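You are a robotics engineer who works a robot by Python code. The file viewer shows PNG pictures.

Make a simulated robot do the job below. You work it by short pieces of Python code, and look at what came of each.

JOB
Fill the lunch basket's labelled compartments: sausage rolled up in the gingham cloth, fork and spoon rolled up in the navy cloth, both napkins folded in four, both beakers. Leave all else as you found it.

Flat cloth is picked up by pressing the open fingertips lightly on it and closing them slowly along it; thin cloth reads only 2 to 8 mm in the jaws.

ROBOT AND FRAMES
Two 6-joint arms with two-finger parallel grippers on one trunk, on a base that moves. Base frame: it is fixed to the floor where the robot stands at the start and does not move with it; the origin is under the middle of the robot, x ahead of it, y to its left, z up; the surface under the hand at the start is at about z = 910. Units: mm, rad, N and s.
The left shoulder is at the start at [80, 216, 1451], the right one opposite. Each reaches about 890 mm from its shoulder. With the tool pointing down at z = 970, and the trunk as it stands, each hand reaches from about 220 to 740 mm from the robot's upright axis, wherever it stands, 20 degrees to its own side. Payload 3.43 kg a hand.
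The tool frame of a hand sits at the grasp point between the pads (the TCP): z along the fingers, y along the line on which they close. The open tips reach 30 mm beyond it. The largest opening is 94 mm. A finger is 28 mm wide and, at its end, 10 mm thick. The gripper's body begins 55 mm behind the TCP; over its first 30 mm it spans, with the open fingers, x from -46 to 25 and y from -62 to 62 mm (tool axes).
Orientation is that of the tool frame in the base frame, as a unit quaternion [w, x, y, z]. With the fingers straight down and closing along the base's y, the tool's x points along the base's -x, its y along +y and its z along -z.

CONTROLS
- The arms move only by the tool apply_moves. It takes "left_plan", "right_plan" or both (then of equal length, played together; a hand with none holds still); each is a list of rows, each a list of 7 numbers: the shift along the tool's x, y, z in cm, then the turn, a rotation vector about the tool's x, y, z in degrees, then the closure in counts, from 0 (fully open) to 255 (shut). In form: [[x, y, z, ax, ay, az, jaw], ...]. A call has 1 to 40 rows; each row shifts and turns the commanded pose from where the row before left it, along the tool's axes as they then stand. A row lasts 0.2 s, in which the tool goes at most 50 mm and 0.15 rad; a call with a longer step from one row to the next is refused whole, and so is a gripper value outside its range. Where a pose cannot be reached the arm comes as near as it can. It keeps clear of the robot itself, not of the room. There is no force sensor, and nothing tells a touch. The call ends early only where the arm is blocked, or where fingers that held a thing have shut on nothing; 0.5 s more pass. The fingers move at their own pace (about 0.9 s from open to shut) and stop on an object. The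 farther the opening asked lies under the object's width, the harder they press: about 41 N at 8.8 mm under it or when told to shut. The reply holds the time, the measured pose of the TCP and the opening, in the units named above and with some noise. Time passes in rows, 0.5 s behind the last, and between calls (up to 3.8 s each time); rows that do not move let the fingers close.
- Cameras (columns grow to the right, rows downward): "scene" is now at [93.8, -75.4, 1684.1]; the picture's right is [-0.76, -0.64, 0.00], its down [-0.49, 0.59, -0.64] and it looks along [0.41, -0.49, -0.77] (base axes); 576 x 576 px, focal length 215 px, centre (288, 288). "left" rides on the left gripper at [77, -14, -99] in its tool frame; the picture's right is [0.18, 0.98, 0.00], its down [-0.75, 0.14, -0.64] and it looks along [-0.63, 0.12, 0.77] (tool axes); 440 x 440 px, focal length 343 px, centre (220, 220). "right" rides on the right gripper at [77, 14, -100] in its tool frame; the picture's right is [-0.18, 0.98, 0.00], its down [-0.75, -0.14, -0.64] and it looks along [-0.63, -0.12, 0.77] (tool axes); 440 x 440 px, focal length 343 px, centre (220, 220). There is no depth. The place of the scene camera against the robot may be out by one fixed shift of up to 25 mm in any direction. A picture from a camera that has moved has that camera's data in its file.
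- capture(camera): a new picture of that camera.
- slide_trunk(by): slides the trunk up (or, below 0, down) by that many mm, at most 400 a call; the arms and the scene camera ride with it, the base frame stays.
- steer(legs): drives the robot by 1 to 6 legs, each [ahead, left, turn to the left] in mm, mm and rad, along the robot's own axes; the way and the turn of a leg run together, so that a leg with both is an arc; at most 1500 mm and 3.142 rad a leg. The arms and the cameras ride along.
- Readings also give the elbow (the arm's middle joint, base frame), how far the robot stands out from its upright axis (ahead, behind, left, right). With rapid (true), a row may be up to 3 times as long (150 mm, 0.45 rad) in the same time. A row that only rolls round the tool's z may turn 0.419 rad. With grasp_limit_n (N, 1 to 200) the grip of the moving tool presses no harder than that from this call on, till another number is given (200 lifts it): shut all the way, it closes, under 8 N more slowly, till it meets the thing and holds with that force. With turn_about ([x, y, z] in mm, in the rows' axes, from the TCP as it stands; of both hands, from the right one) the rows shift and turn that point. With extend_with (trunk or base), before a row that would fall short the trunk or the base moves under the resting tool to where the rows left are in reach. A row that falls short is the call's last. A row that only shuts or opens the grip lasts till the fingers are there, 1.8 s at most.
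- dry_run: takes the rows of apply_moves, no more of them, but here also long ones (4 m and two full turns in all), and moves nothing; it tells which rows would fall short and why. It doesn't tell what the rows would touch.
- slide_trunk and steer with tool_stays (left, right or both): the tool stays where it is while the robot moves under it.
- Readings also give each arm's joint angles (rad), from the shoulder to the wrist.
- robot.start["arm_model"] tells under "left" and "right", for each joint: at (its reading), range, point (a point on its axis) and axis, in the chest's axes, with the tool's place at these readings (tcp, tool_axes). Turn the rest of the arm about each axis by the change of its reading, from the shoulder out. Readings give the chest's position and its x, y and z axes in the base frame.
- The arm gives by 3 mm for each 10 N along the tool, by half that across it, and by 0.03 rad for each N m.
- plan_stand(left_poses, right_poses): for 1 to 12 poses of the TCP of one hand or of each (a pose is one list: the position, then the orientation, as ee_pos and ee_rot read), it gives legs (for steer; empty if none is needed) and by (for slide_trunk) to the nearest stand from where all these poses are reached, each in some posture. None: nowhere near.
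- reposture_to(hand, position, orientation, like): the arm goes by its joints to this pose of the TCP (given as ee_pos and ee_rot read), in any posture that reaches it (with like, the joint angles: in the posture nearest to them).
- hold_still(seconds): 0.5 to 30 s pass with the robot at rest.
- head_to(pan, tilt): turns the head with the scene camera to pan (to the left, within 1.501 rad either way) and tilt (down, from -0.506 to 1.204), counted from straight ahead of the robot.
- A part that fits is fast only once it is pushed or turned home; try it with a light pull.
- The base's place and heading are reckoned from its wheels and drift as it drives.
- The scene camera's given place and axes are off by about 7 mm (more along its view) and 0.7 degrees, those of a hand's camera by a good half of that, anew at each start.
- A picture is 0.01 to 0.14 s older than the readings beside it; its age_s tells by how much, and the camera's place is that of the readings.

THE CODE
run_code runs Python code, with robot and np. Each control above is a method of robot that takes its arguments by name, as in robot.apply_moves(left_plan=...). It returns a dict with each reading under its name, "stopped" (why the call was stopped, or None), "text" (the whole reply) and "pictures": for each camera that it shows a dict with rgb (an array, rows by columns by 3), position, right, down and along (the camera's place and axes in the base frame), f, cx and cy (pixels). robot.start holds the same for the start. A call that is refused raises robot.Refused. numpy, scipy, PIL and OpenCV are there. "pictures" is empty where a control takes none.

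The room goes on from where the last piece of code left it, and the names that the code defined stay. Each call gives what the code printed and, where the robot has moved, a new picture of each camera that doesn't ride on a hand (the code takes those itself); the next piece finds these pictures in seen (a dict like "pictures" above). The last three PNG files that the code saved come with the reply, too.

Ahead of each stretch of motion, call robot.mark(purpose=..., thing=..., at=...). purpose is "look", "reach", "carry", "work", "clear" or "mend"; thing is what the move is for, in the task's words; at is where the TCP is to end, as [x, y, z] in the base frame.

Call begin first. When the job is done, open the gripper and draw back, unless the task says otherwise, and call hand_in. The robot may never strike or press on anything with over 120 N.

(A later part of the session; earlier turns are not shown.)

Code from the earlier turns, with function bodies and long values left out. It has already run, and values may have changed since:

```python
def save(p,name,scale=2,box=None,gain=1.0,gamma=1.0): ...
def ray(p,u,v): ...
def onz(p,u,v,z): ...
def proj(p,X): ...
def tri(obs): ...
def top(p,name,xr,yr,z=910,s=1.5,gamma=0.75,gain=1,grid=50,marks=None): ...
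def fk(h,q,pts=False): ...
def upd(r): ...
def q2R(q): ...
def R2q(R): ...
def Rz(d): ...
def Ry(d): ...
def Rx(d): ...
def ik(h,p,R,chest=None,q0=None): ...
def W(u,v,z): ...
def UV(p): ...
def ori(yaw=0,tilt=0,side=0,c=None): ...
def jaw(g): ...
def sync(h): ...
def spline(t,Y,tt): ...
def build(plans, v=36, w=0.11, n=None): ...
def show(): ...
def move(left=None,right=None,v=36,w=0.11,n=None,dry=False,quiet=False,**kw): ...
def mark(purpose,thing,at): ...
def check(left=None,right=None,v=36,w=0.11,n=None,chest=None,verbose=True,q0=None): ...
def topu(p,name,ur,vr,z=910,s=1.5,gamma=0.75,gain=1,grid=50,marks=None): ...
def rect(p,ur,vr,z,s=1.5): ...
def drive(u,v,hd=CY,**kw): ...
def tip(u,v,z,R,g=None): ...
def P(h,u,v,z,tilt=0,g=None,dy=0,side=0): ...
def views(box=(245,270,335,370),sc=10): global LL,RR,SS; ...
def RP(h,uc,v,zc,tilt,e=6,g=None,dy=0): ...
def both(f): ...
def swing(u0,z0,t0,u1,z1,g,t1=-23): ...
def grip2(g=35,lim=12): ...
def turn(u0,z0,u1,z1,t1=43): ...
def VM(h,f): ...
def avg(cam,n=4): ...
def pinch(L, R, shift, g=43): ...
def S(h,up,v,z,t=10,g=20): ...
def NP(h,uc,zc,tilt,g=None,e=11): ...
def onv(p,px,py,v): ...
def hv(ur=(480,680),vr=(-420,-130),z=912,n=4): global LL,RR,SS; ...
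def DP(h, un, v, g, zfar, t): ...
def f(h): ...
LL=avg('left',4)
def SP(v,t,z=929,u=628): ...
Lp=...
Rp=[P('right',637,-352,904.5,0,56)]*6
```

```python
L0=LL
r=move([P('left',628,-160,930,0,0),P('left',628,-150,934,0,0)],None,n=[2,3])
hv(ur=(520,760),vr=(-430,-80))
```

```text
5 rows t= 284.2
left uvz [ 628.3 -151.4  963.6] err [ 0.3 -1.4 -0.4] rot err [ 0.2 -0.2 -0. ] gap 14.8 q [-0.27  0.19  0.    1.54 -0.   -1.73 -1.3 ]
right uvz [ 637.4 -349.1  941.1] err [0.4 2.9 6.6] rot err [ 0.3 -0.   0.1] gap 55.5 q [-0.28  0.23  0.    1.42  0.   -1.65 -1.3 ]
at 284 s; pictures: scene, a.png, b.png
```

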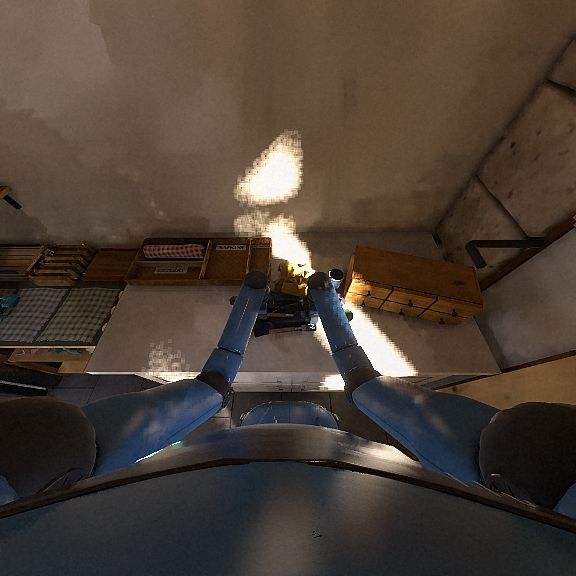

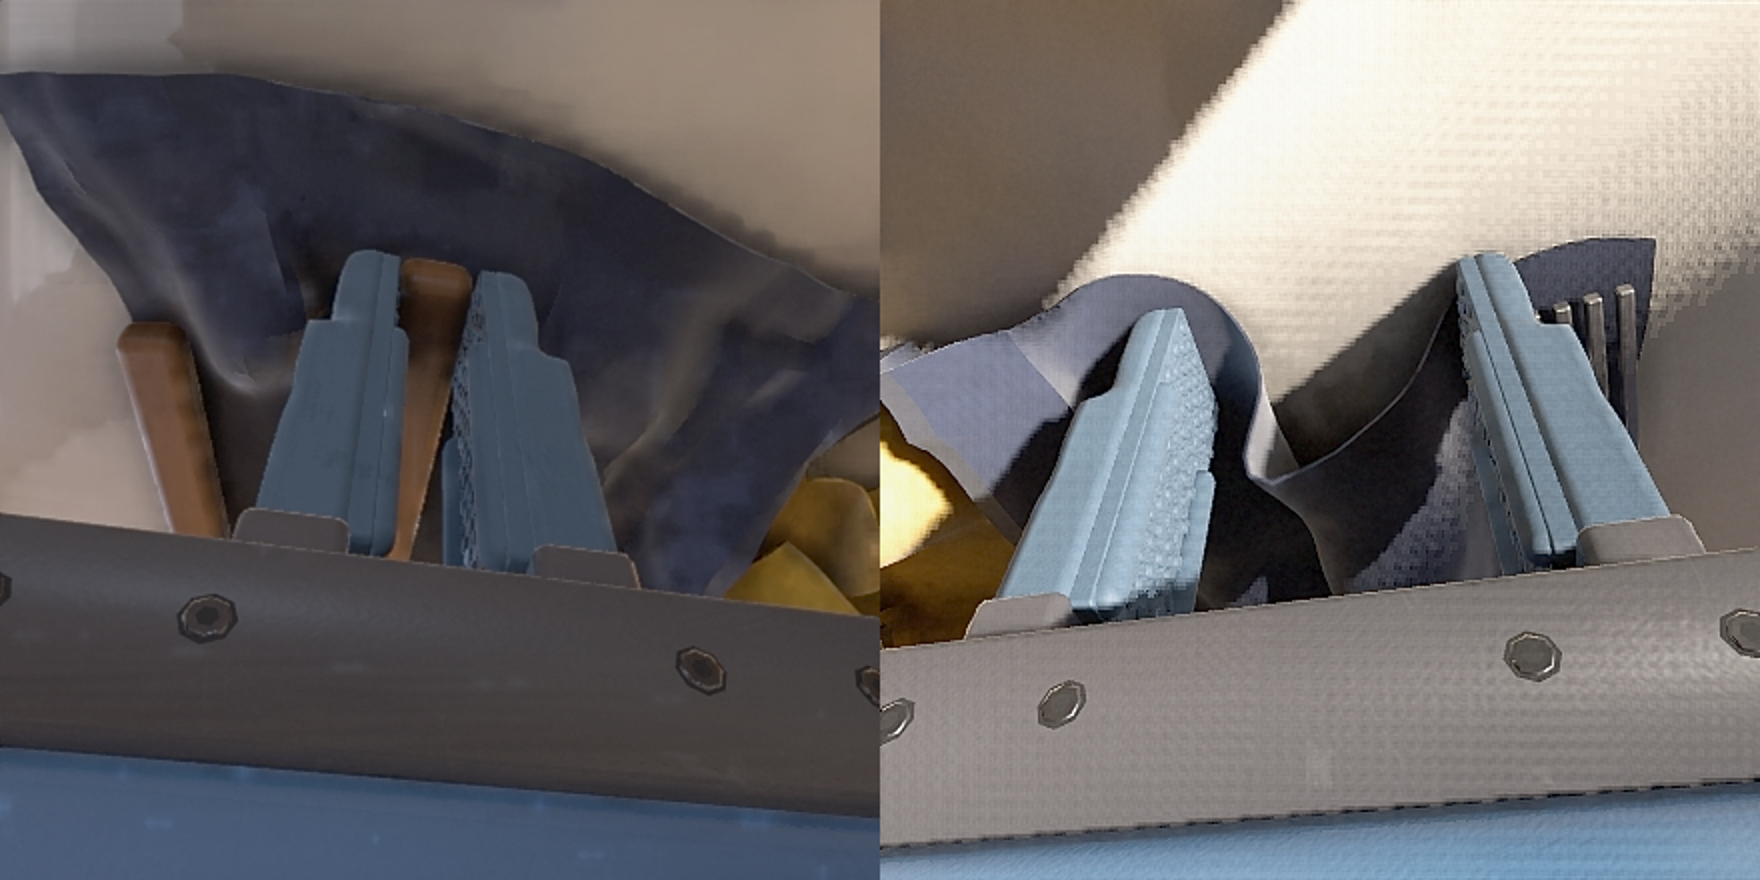

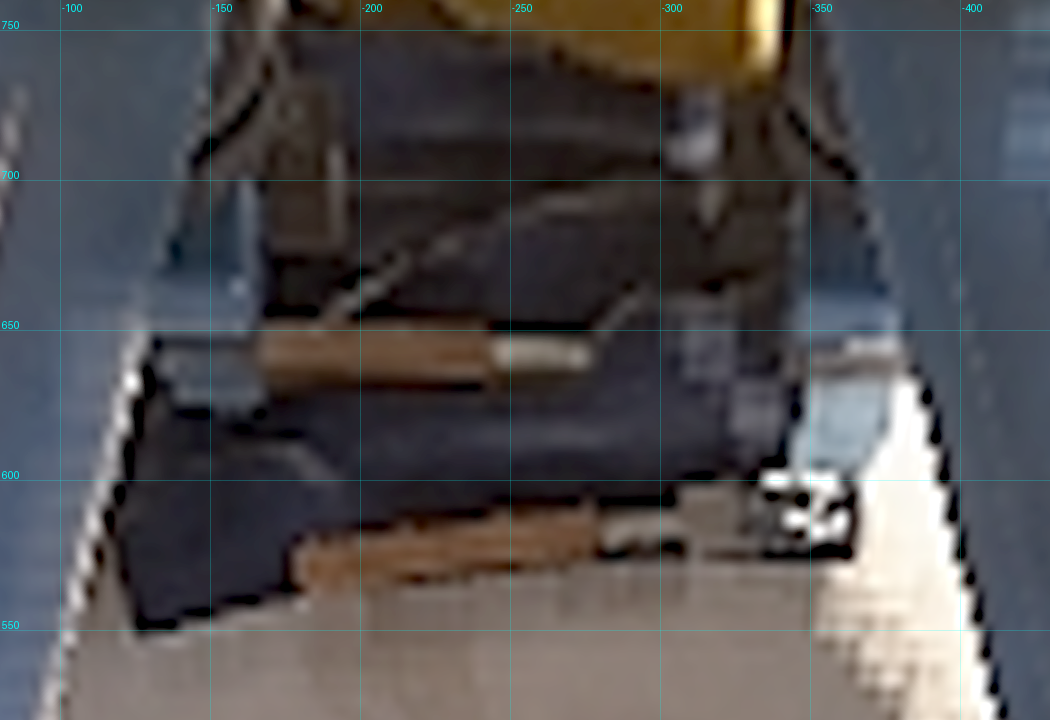

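```python
r=move([P('left',628,-128,934,0,0)],None,n=[6])
hv(ur=(520,760),vr=(-430,-80))
```

```text
6 rows t= 286.0
left uvz [ 627.5 -132.2  962.8] err [-0.5 -4.2 -1.2] rot err [ 0.2 -0.  -0.3] gap 14.8 q [-0.22  0.18  0.    1.56 -0.   -1.73 -1.35]
right uvz [ 637.8 -348.7  941.2] err [0.8 3.3 6.7] rot err [ 0.5 -0.2 -0. ] gap 55.1 q [-0.28  0.23  0.    1.42  0.01 -1.64 -1.3 ]
at 286 s; pictures: scene, a.png, b.png
```

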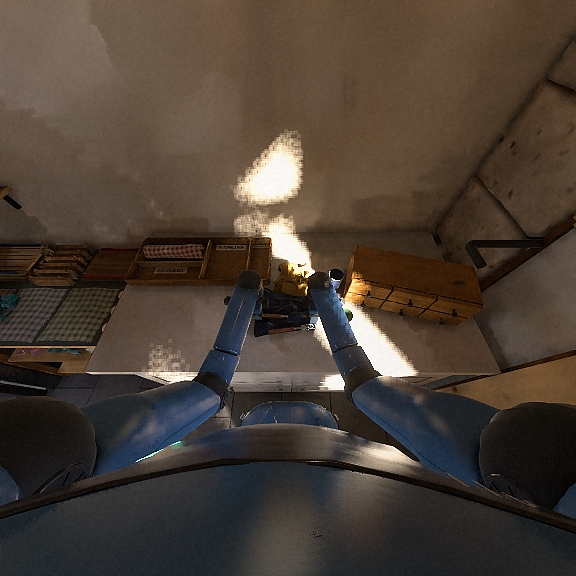

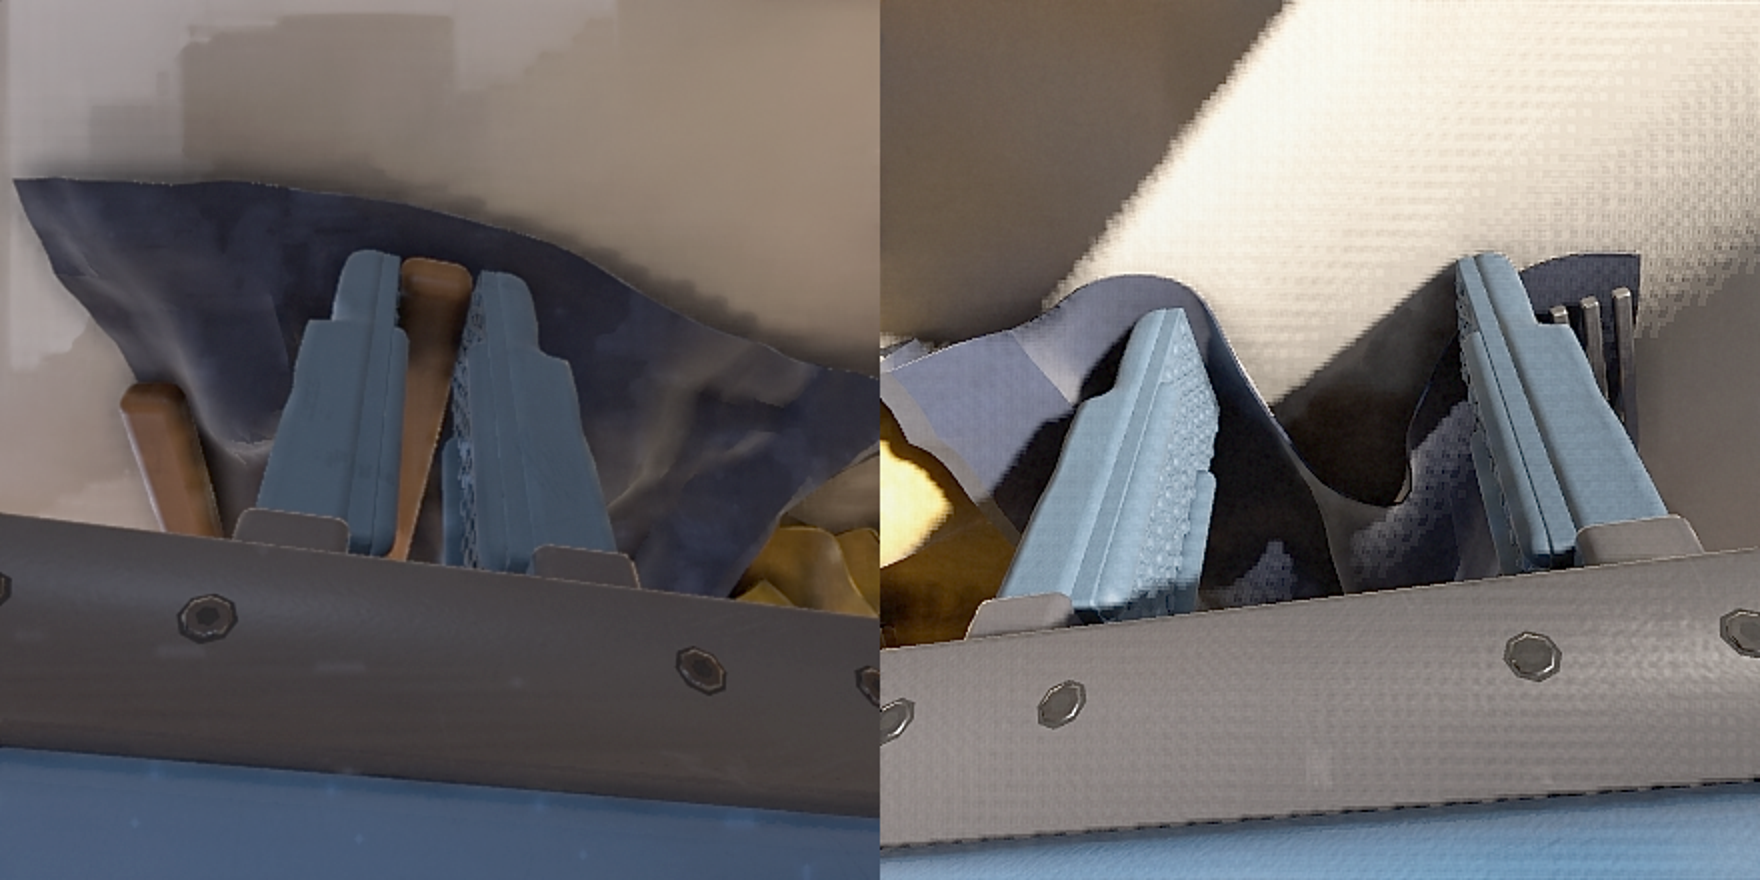

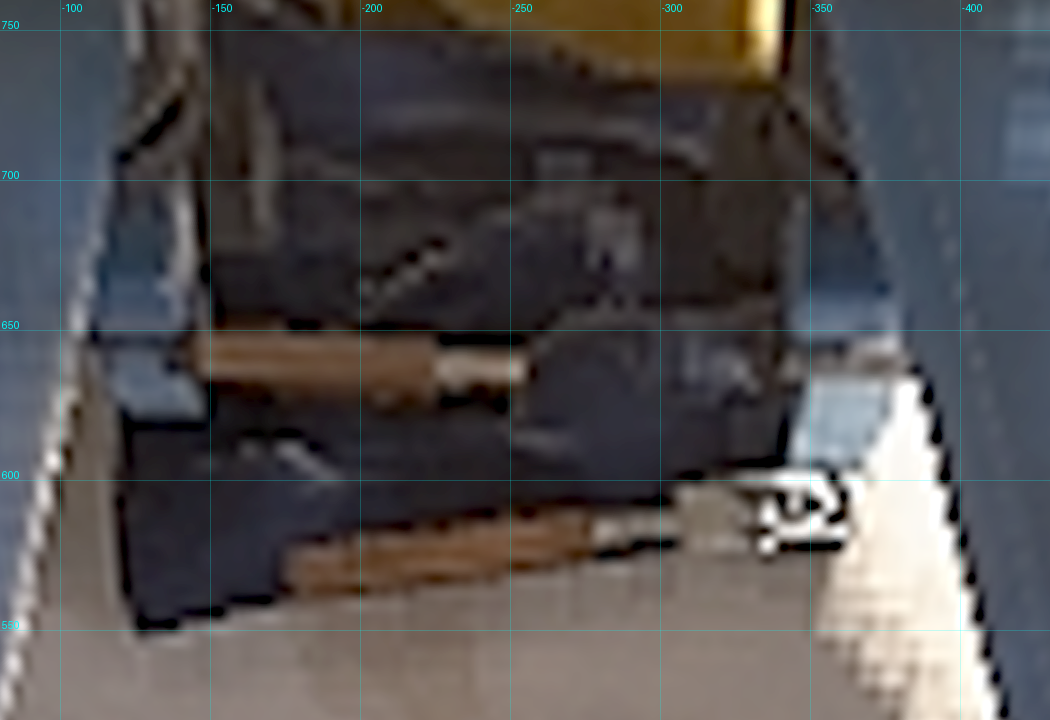

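```python
Lp=[SP(-128,0,938),SP(-123,25,938),SP(-119,-20,938),SP(-117,0,938)]
Rp=[P('right',637,-352,897,0,56)]*4
r=move(Lp,Rp,n=[2,4,7,3])
hv(ur=(520,760),vr=(-430,-80))
```

```text
18 rows t= 290.0
left uvz [ 626.6 -124.1  964.2] err [-1.4 -7.1  0.2] rot err [-0.8  0.1 -0.3] gap 14.8 q [-0.2   0.17  0.    1.56  0.02 -1.74 -1.37]
right uvz [ 639.  -346.9  941.1] err [ 2.   5.1 14.1] rot err [ 0.8 -0.2 -0.1] gap 55.1 q [-0.28  0.24  0.    1.4   0.01 -1.64 -1.3 ]
at 290 s; pictures: scene, a.png, b.png
```

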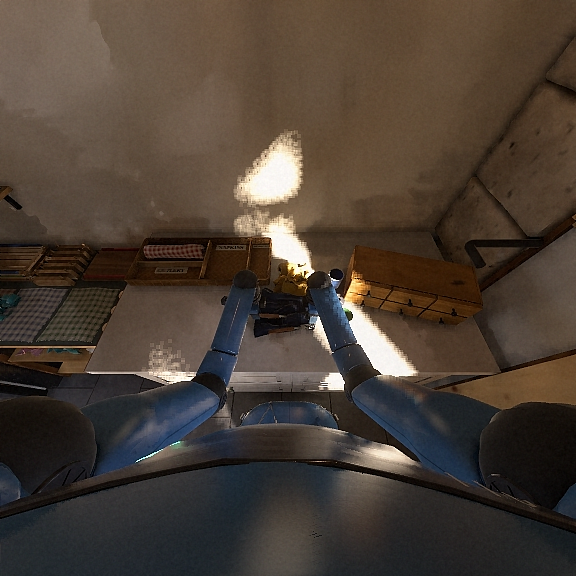

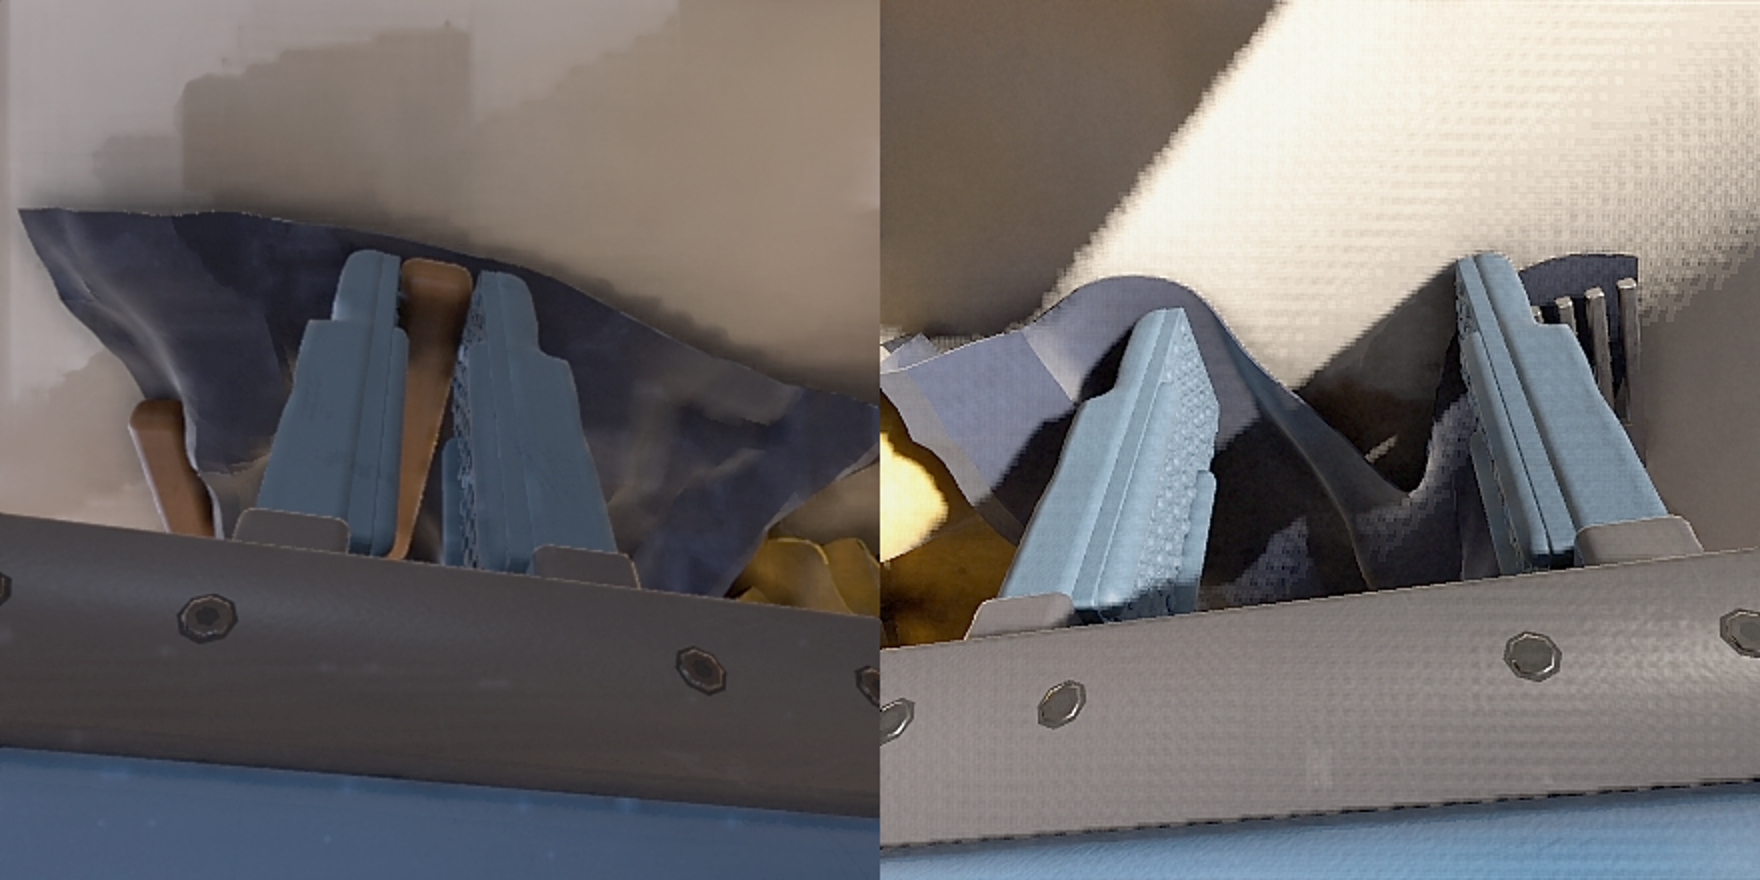

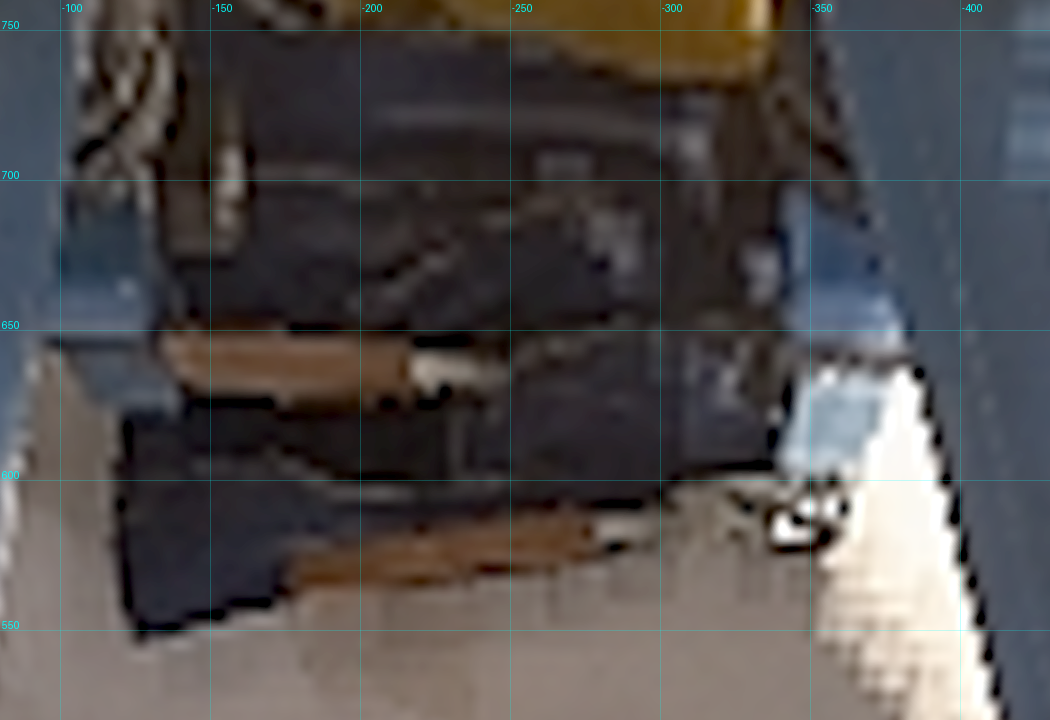

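```python
Lp=[SP(-150,5,938),SP(-158,30,942),SP(-156,58,950),SP(-135,58,952),SP(-121,58,952)]
Rp=[P('right',638,-351,903,0,56)]*3+[P('right',638,-351,899,0,56)]*2
print(check(Lp,Rp,verbose=False))
r=move(Lp,Rp,n=[2,4,4,3,4])
hv(ur=(520,760),vr=(-430,-80))
```

```text
True
18 rows t= 294.5
left uvz [ 606.1 -121.   965. ] err [ 0.2 -0.  -0.8] rot err [-0.3 -0.2  0.1] gap 14.8 q [-0.37 -0.32  0.    1.77 -0.63 -0.56 -0.8 ]
right uvz [ 639.2 -348.2  941.1] err [ 1.2  2.8 12.1] rot err [ 0.2 -0.   0.1] gap 55.5 q [-0.28  0.24  0.    1.4   0.   -1.64 -1.3 ]
at 295 s; pictures: scene, a.png, b.png
```

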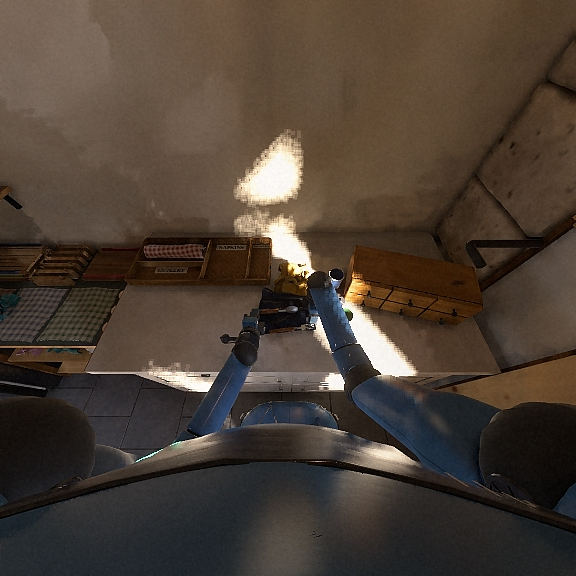

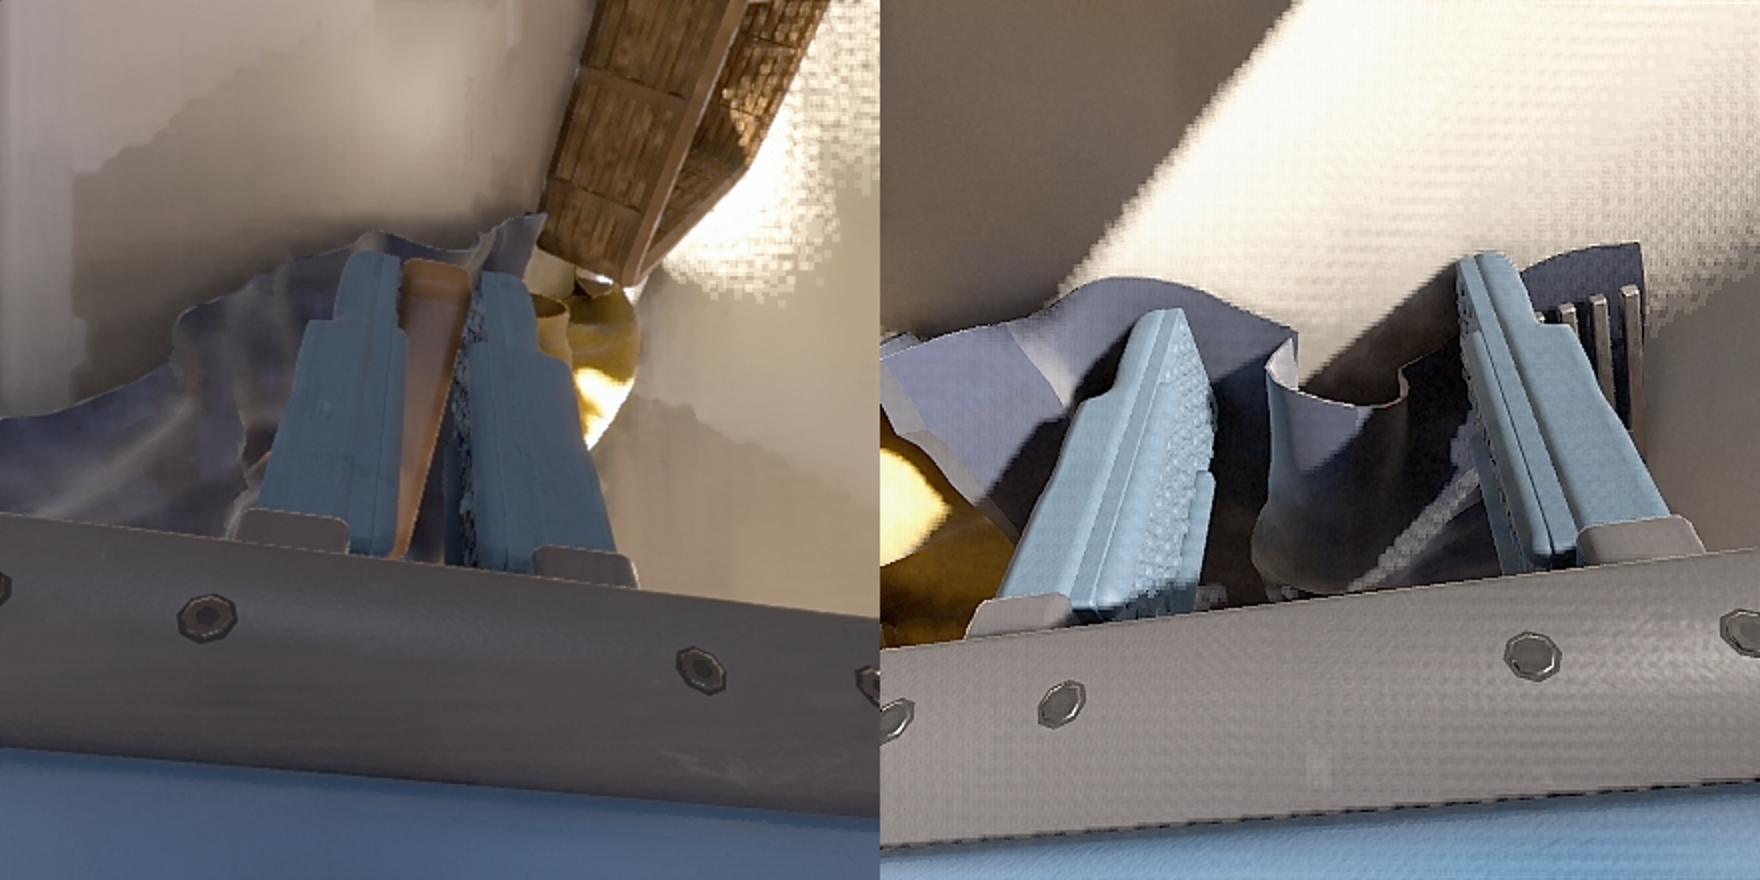

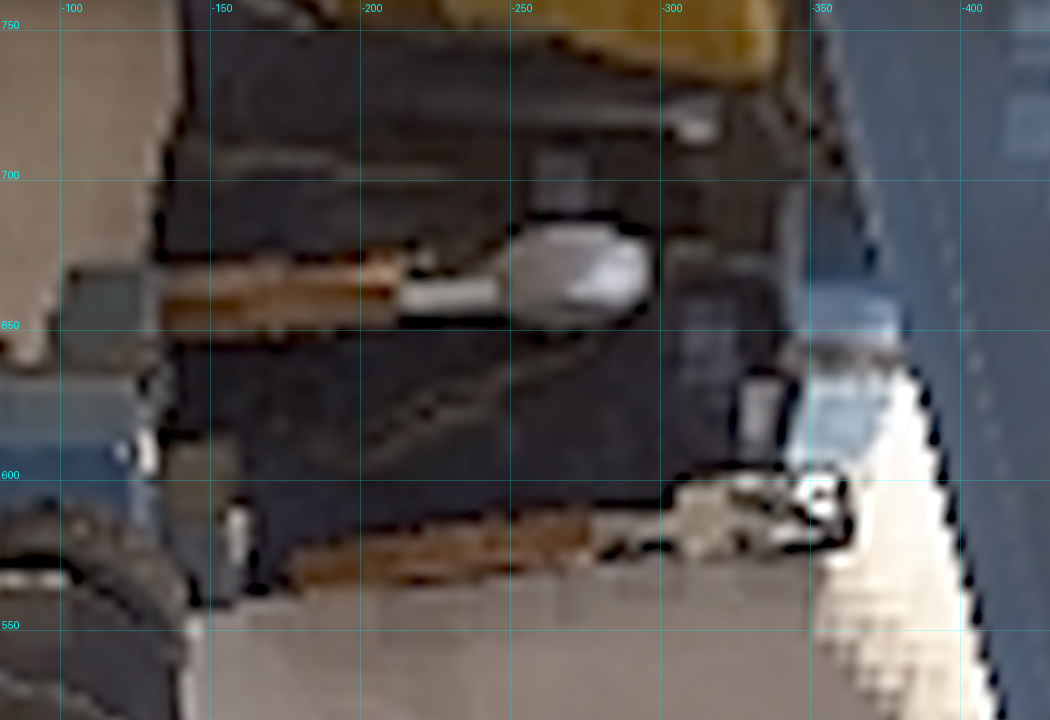

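```python
mark('mend','spoon',W(543,-158,943))
Lp=[RP('left',600,-135,962,35,4,0,2),RP('left',546,-156,945,5,4,0,6.7),RP('left',543,-158,917,0,4,0,6.7)]
Rp=[P('right',639,-349,925,0,56),P('right',655,-352,955,0,50),P('right',672,-355,962,2,43)]
print(check(Lp,Rp,verbose=False))
r=move(Lp,Rp,n=[4,4,4],quiet=True)
mark('reach','navy cloth',W(690,-165,990))
Lp=[P('left',543,-158,913,0,13,6.7),P('left',543,-158,913,0,25,6.7),P('left',548,-156,948,0,28,5),P('left',682,-165,962,3,43)]
r=move(Lp,None,n=[1,2,2,5])
RR=avg('right',4);LL=avg('left',4);SS=avg('scene',8)
topu(RR,'a.png',(600,800),(-420,-200),z=914,s=4,gamma=.55,grid=20)
topu(LL,'b.png',(600,800),(-320,-100),z=914,s=4,gamma=.55,grid=20)
topu(SS,'c.png',(500,780),(-430,-80),z=912,s=3,gamma=.6,grid=50)
```

```text
True
10 rows t= 302.1
left uvz [ 680.6 -164.8  991.5] err [ 0.1  0.2 -0.5] rot err [-0.3  0.1  0.1] gap 42.9 q [-0.27  0.32  0.    1.45 -0.01 -1.72 -1.3 ]
right uvz [ 671.6 -355.4  990.7] err [ 0.6 -0.4 -1.3] rot err [-0.2 -0.1  0.3] gap 43.7 q [-0.25  0.3   0.    1.48 -0.01 -1.74 -1.33]
at 302 s; pictures: scene, a.png, b.png, c.png
```

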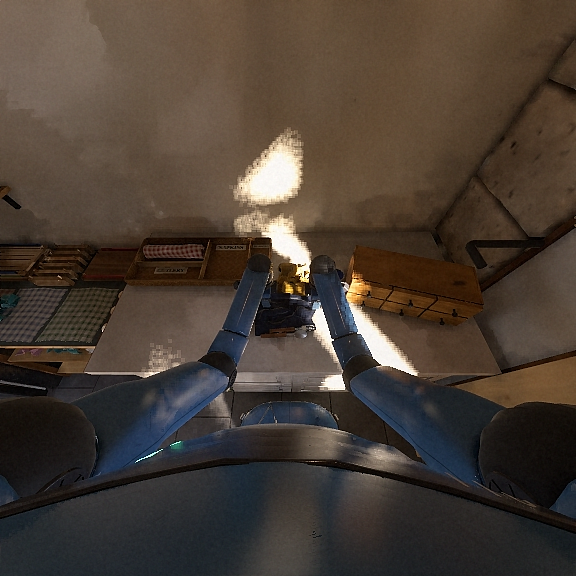

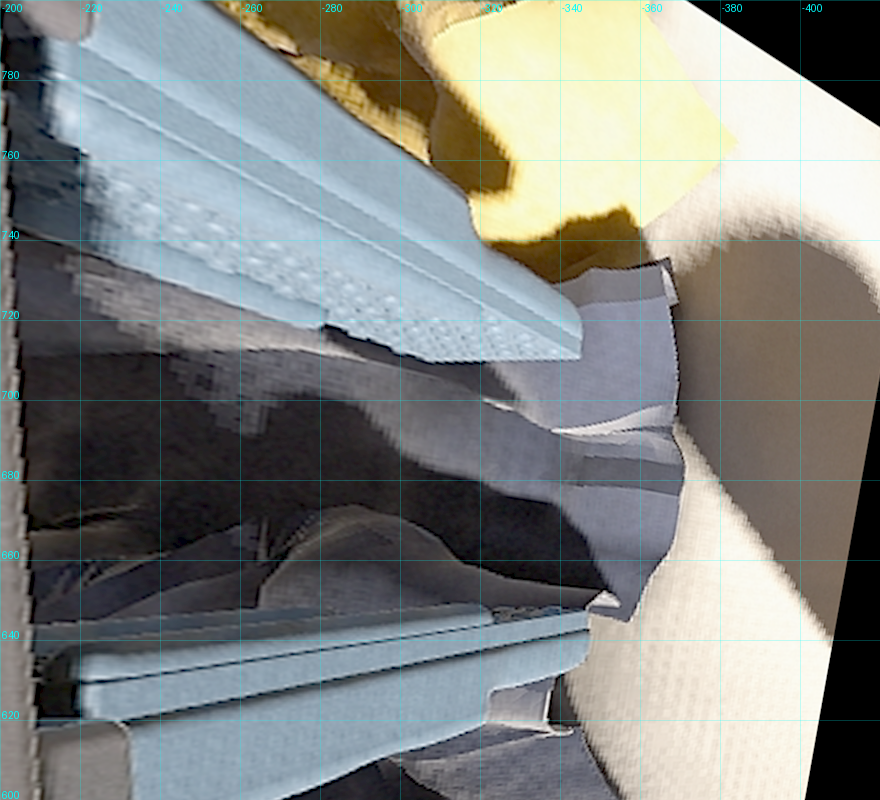

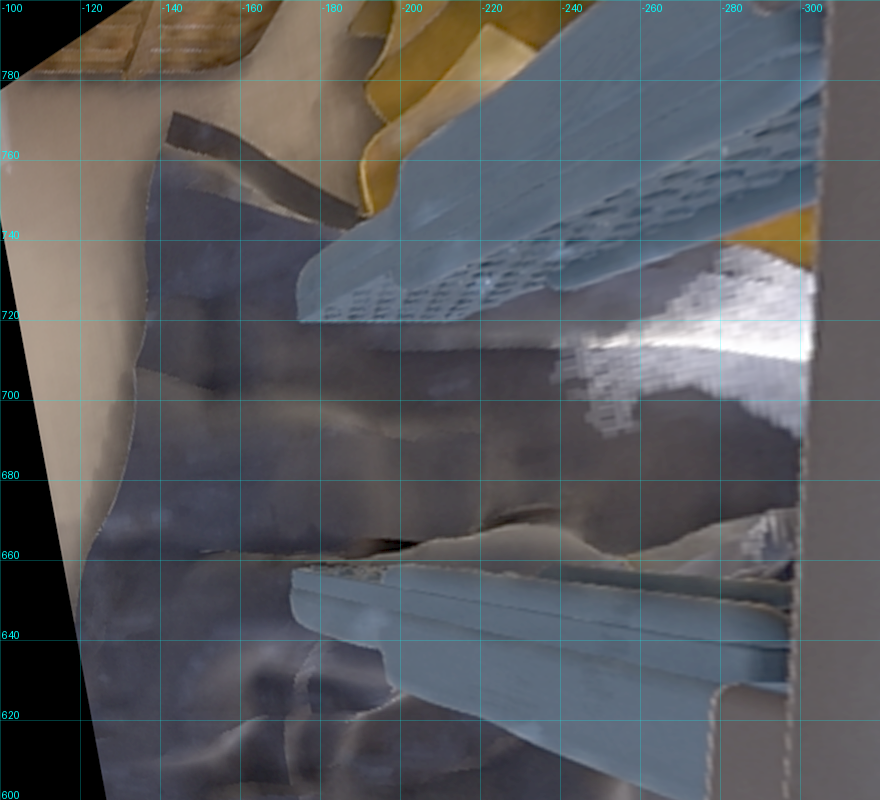

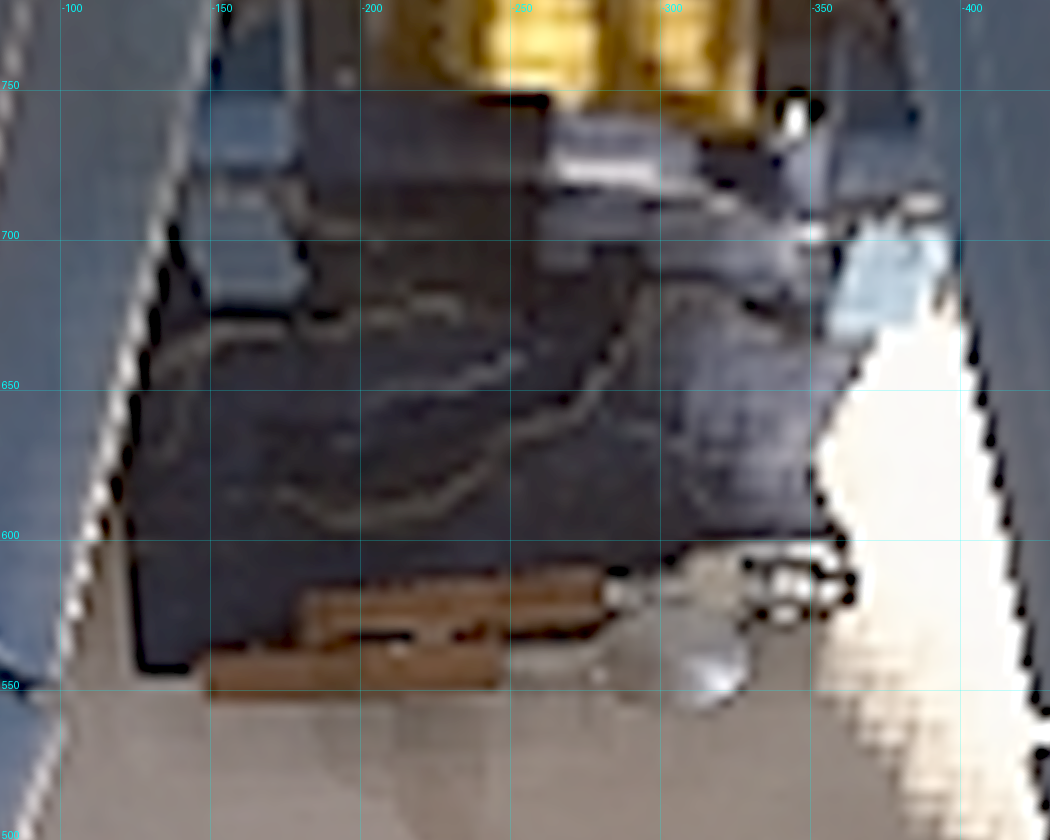

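```python
mark('reach','navy cloth',W(710,-255,940))
r=move([P('left',724,-156,932,0.5,43)],[P('right',693.5,-351,932,0.5,43)],quiet=True,grasp_limit_n=200)
ok=pinch((724,-156),(693.5,-351),-18)
print(ok)
if ok:
    mark('work','navy cloth',W(590,-255,1085))
    Lp=[P('left',698,-156,925,0,0),P('left',665,-154,990,6,0),P('left',592,-151,1058,17,0)]
    Rp=[P('right',670,-351,925,0,0),P('right',655,-358,990,6,0),P('right',598,-368,1058,17,0)]
    if check(Lp,Rp,verbose=False): r=move(Lp,Rp,n=[2,4,6])
hv(ur=(480,760),vr=(-430,-80))
```

```text
press z [941.5, 941.5]
gaps [1.9, 1.9]
True
12 rows t= 310.3
left uvz [ 584.  -153.4 1086.7] err [ 0.8 -2.4  0. ] rot err [-0.8  0.1  0. ] gap 1.9 q [-0.35  0.01  0.    2.14 -0.09 -1.86 -1.25]
right uvz [ 589.1 -366.6 1086.1] err [-0.2  1.4 -0.6] rot err [0.5 0.  0.5] gap 1.9 q [-0.31  0.01  0.    2.13 -0.08 -1.86 -1.31]
at 311 s; pictures: scene, a.png, b.png
```

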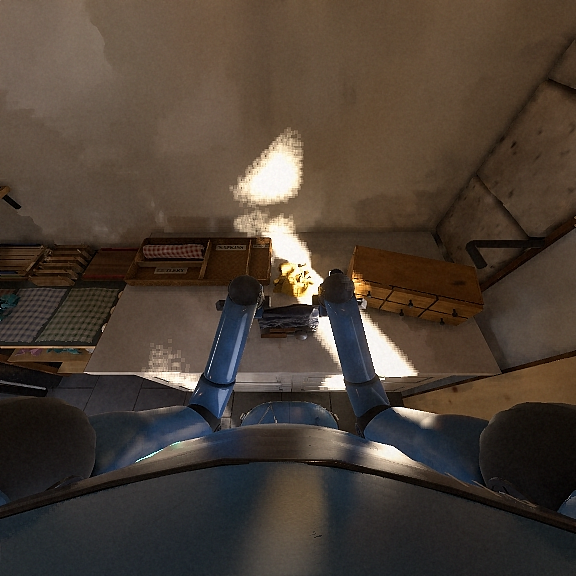

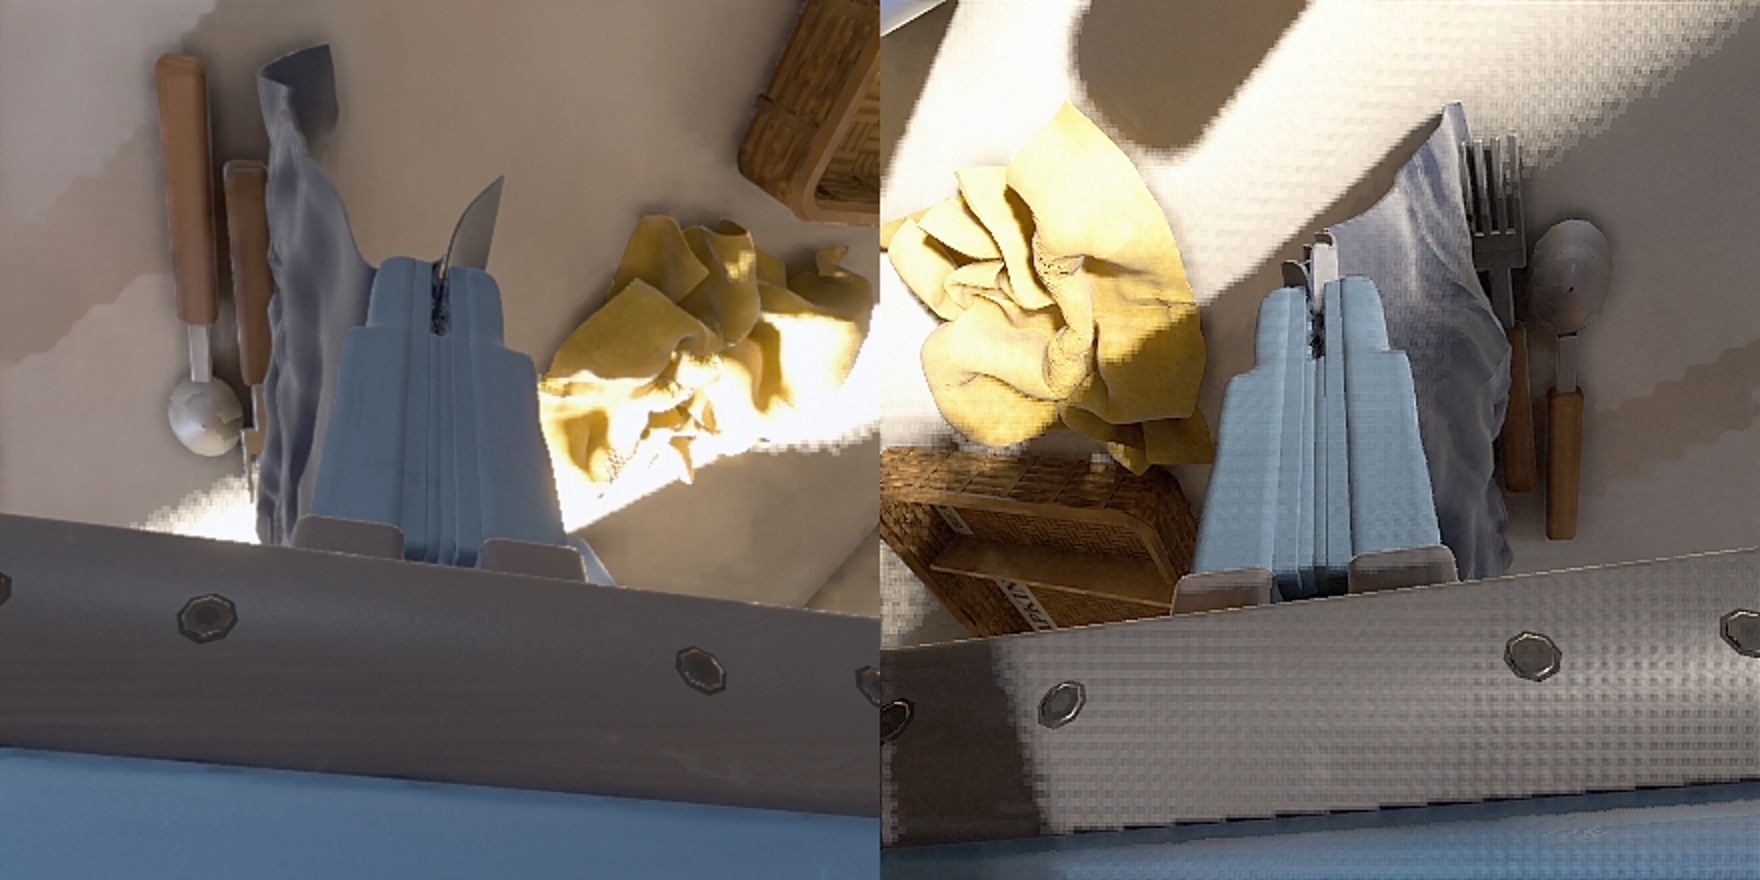

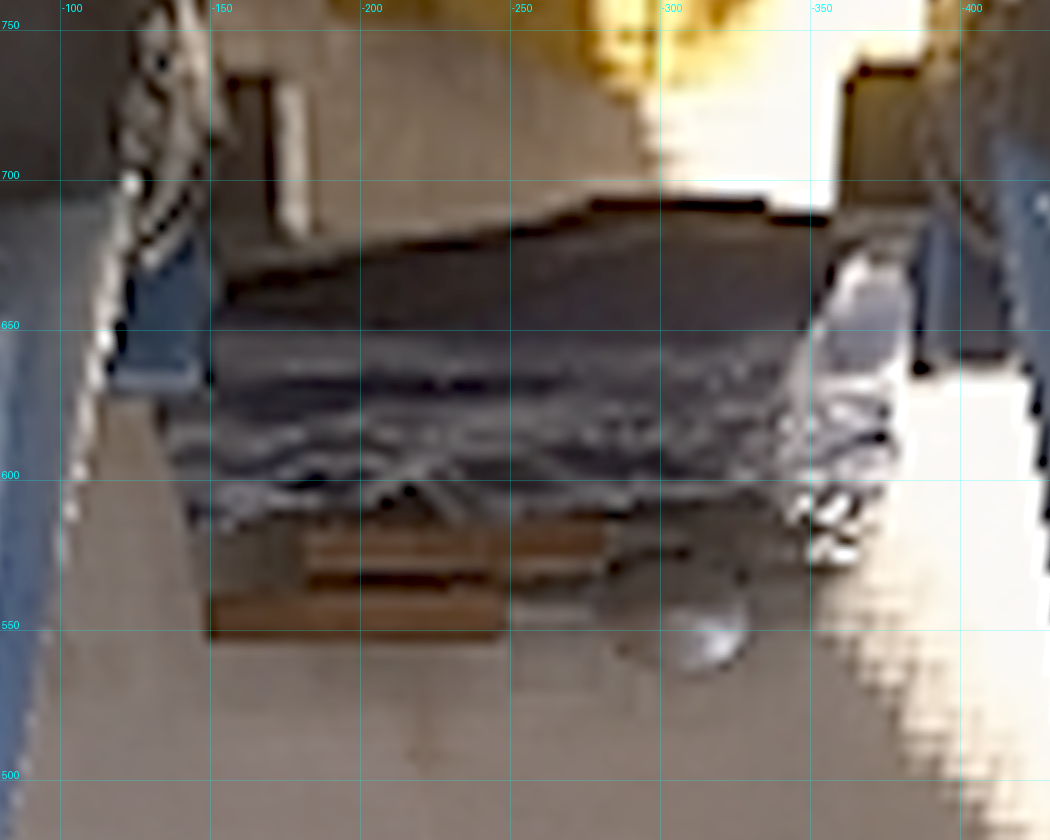

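```python
mark('work','navy cloth',W(450,-258,950))
def f(h):
    v={'left':-152,'right':-366}[h];d={'left':-4,'right':6}[h]
    return [P(h,555+d,v,1052,19,0),P(h,516+d,v,1034,21,0),P(h,472+d,v,988,24,0),P(h,455+d,v,945,26,0),P(h,452+d,v,921,26,0)]
Lp,Rp=both(f)
if check(Lp,Rp,verbose=False):
    r=move(Lp,Rp,v=28,quiet=True)
    mark('clear','navy cloth',W(540,-235,1000))
    Lp=[P('left',447,-152,923,26,18),P('left',432,-154,960,22,24),P('left',500,-190,975,8,45),P('left',556,-232,965,0,50)]
    Rp=[P('right',457,-366,923,26,18),P('right',442,-368,960,22,24),P('right',470,-385,985,12,36),P('right',520,-400,990,6,43)]
    if check(Lp,Rp,verbose=False): r=move(Lp,Rp,n=[3,2,3,3])
hv(ur=(400,680),vr=(-430,-80))
```

```text
11 rows t= 317.7
left uvz [ 556.7 -231.7  994.1] err [ 0.7  0.3 -0.9] rot err [ 0.   0.  -0.2] gap 51.1 q [-0.52  0.1   0.    1.75  0.   -1.85 -1.05]
right uvz [ 516.8 -399.8 1019.4] err [-0.1  0.2 -0.4] rot err [ 0.  -0.1 -0. ] gap 44.0 q [-0.25 -0.16  0.    2.12 -0.03 -1.85 -1.34]
at 318 s; pictures: scene, a.png, b.png
```

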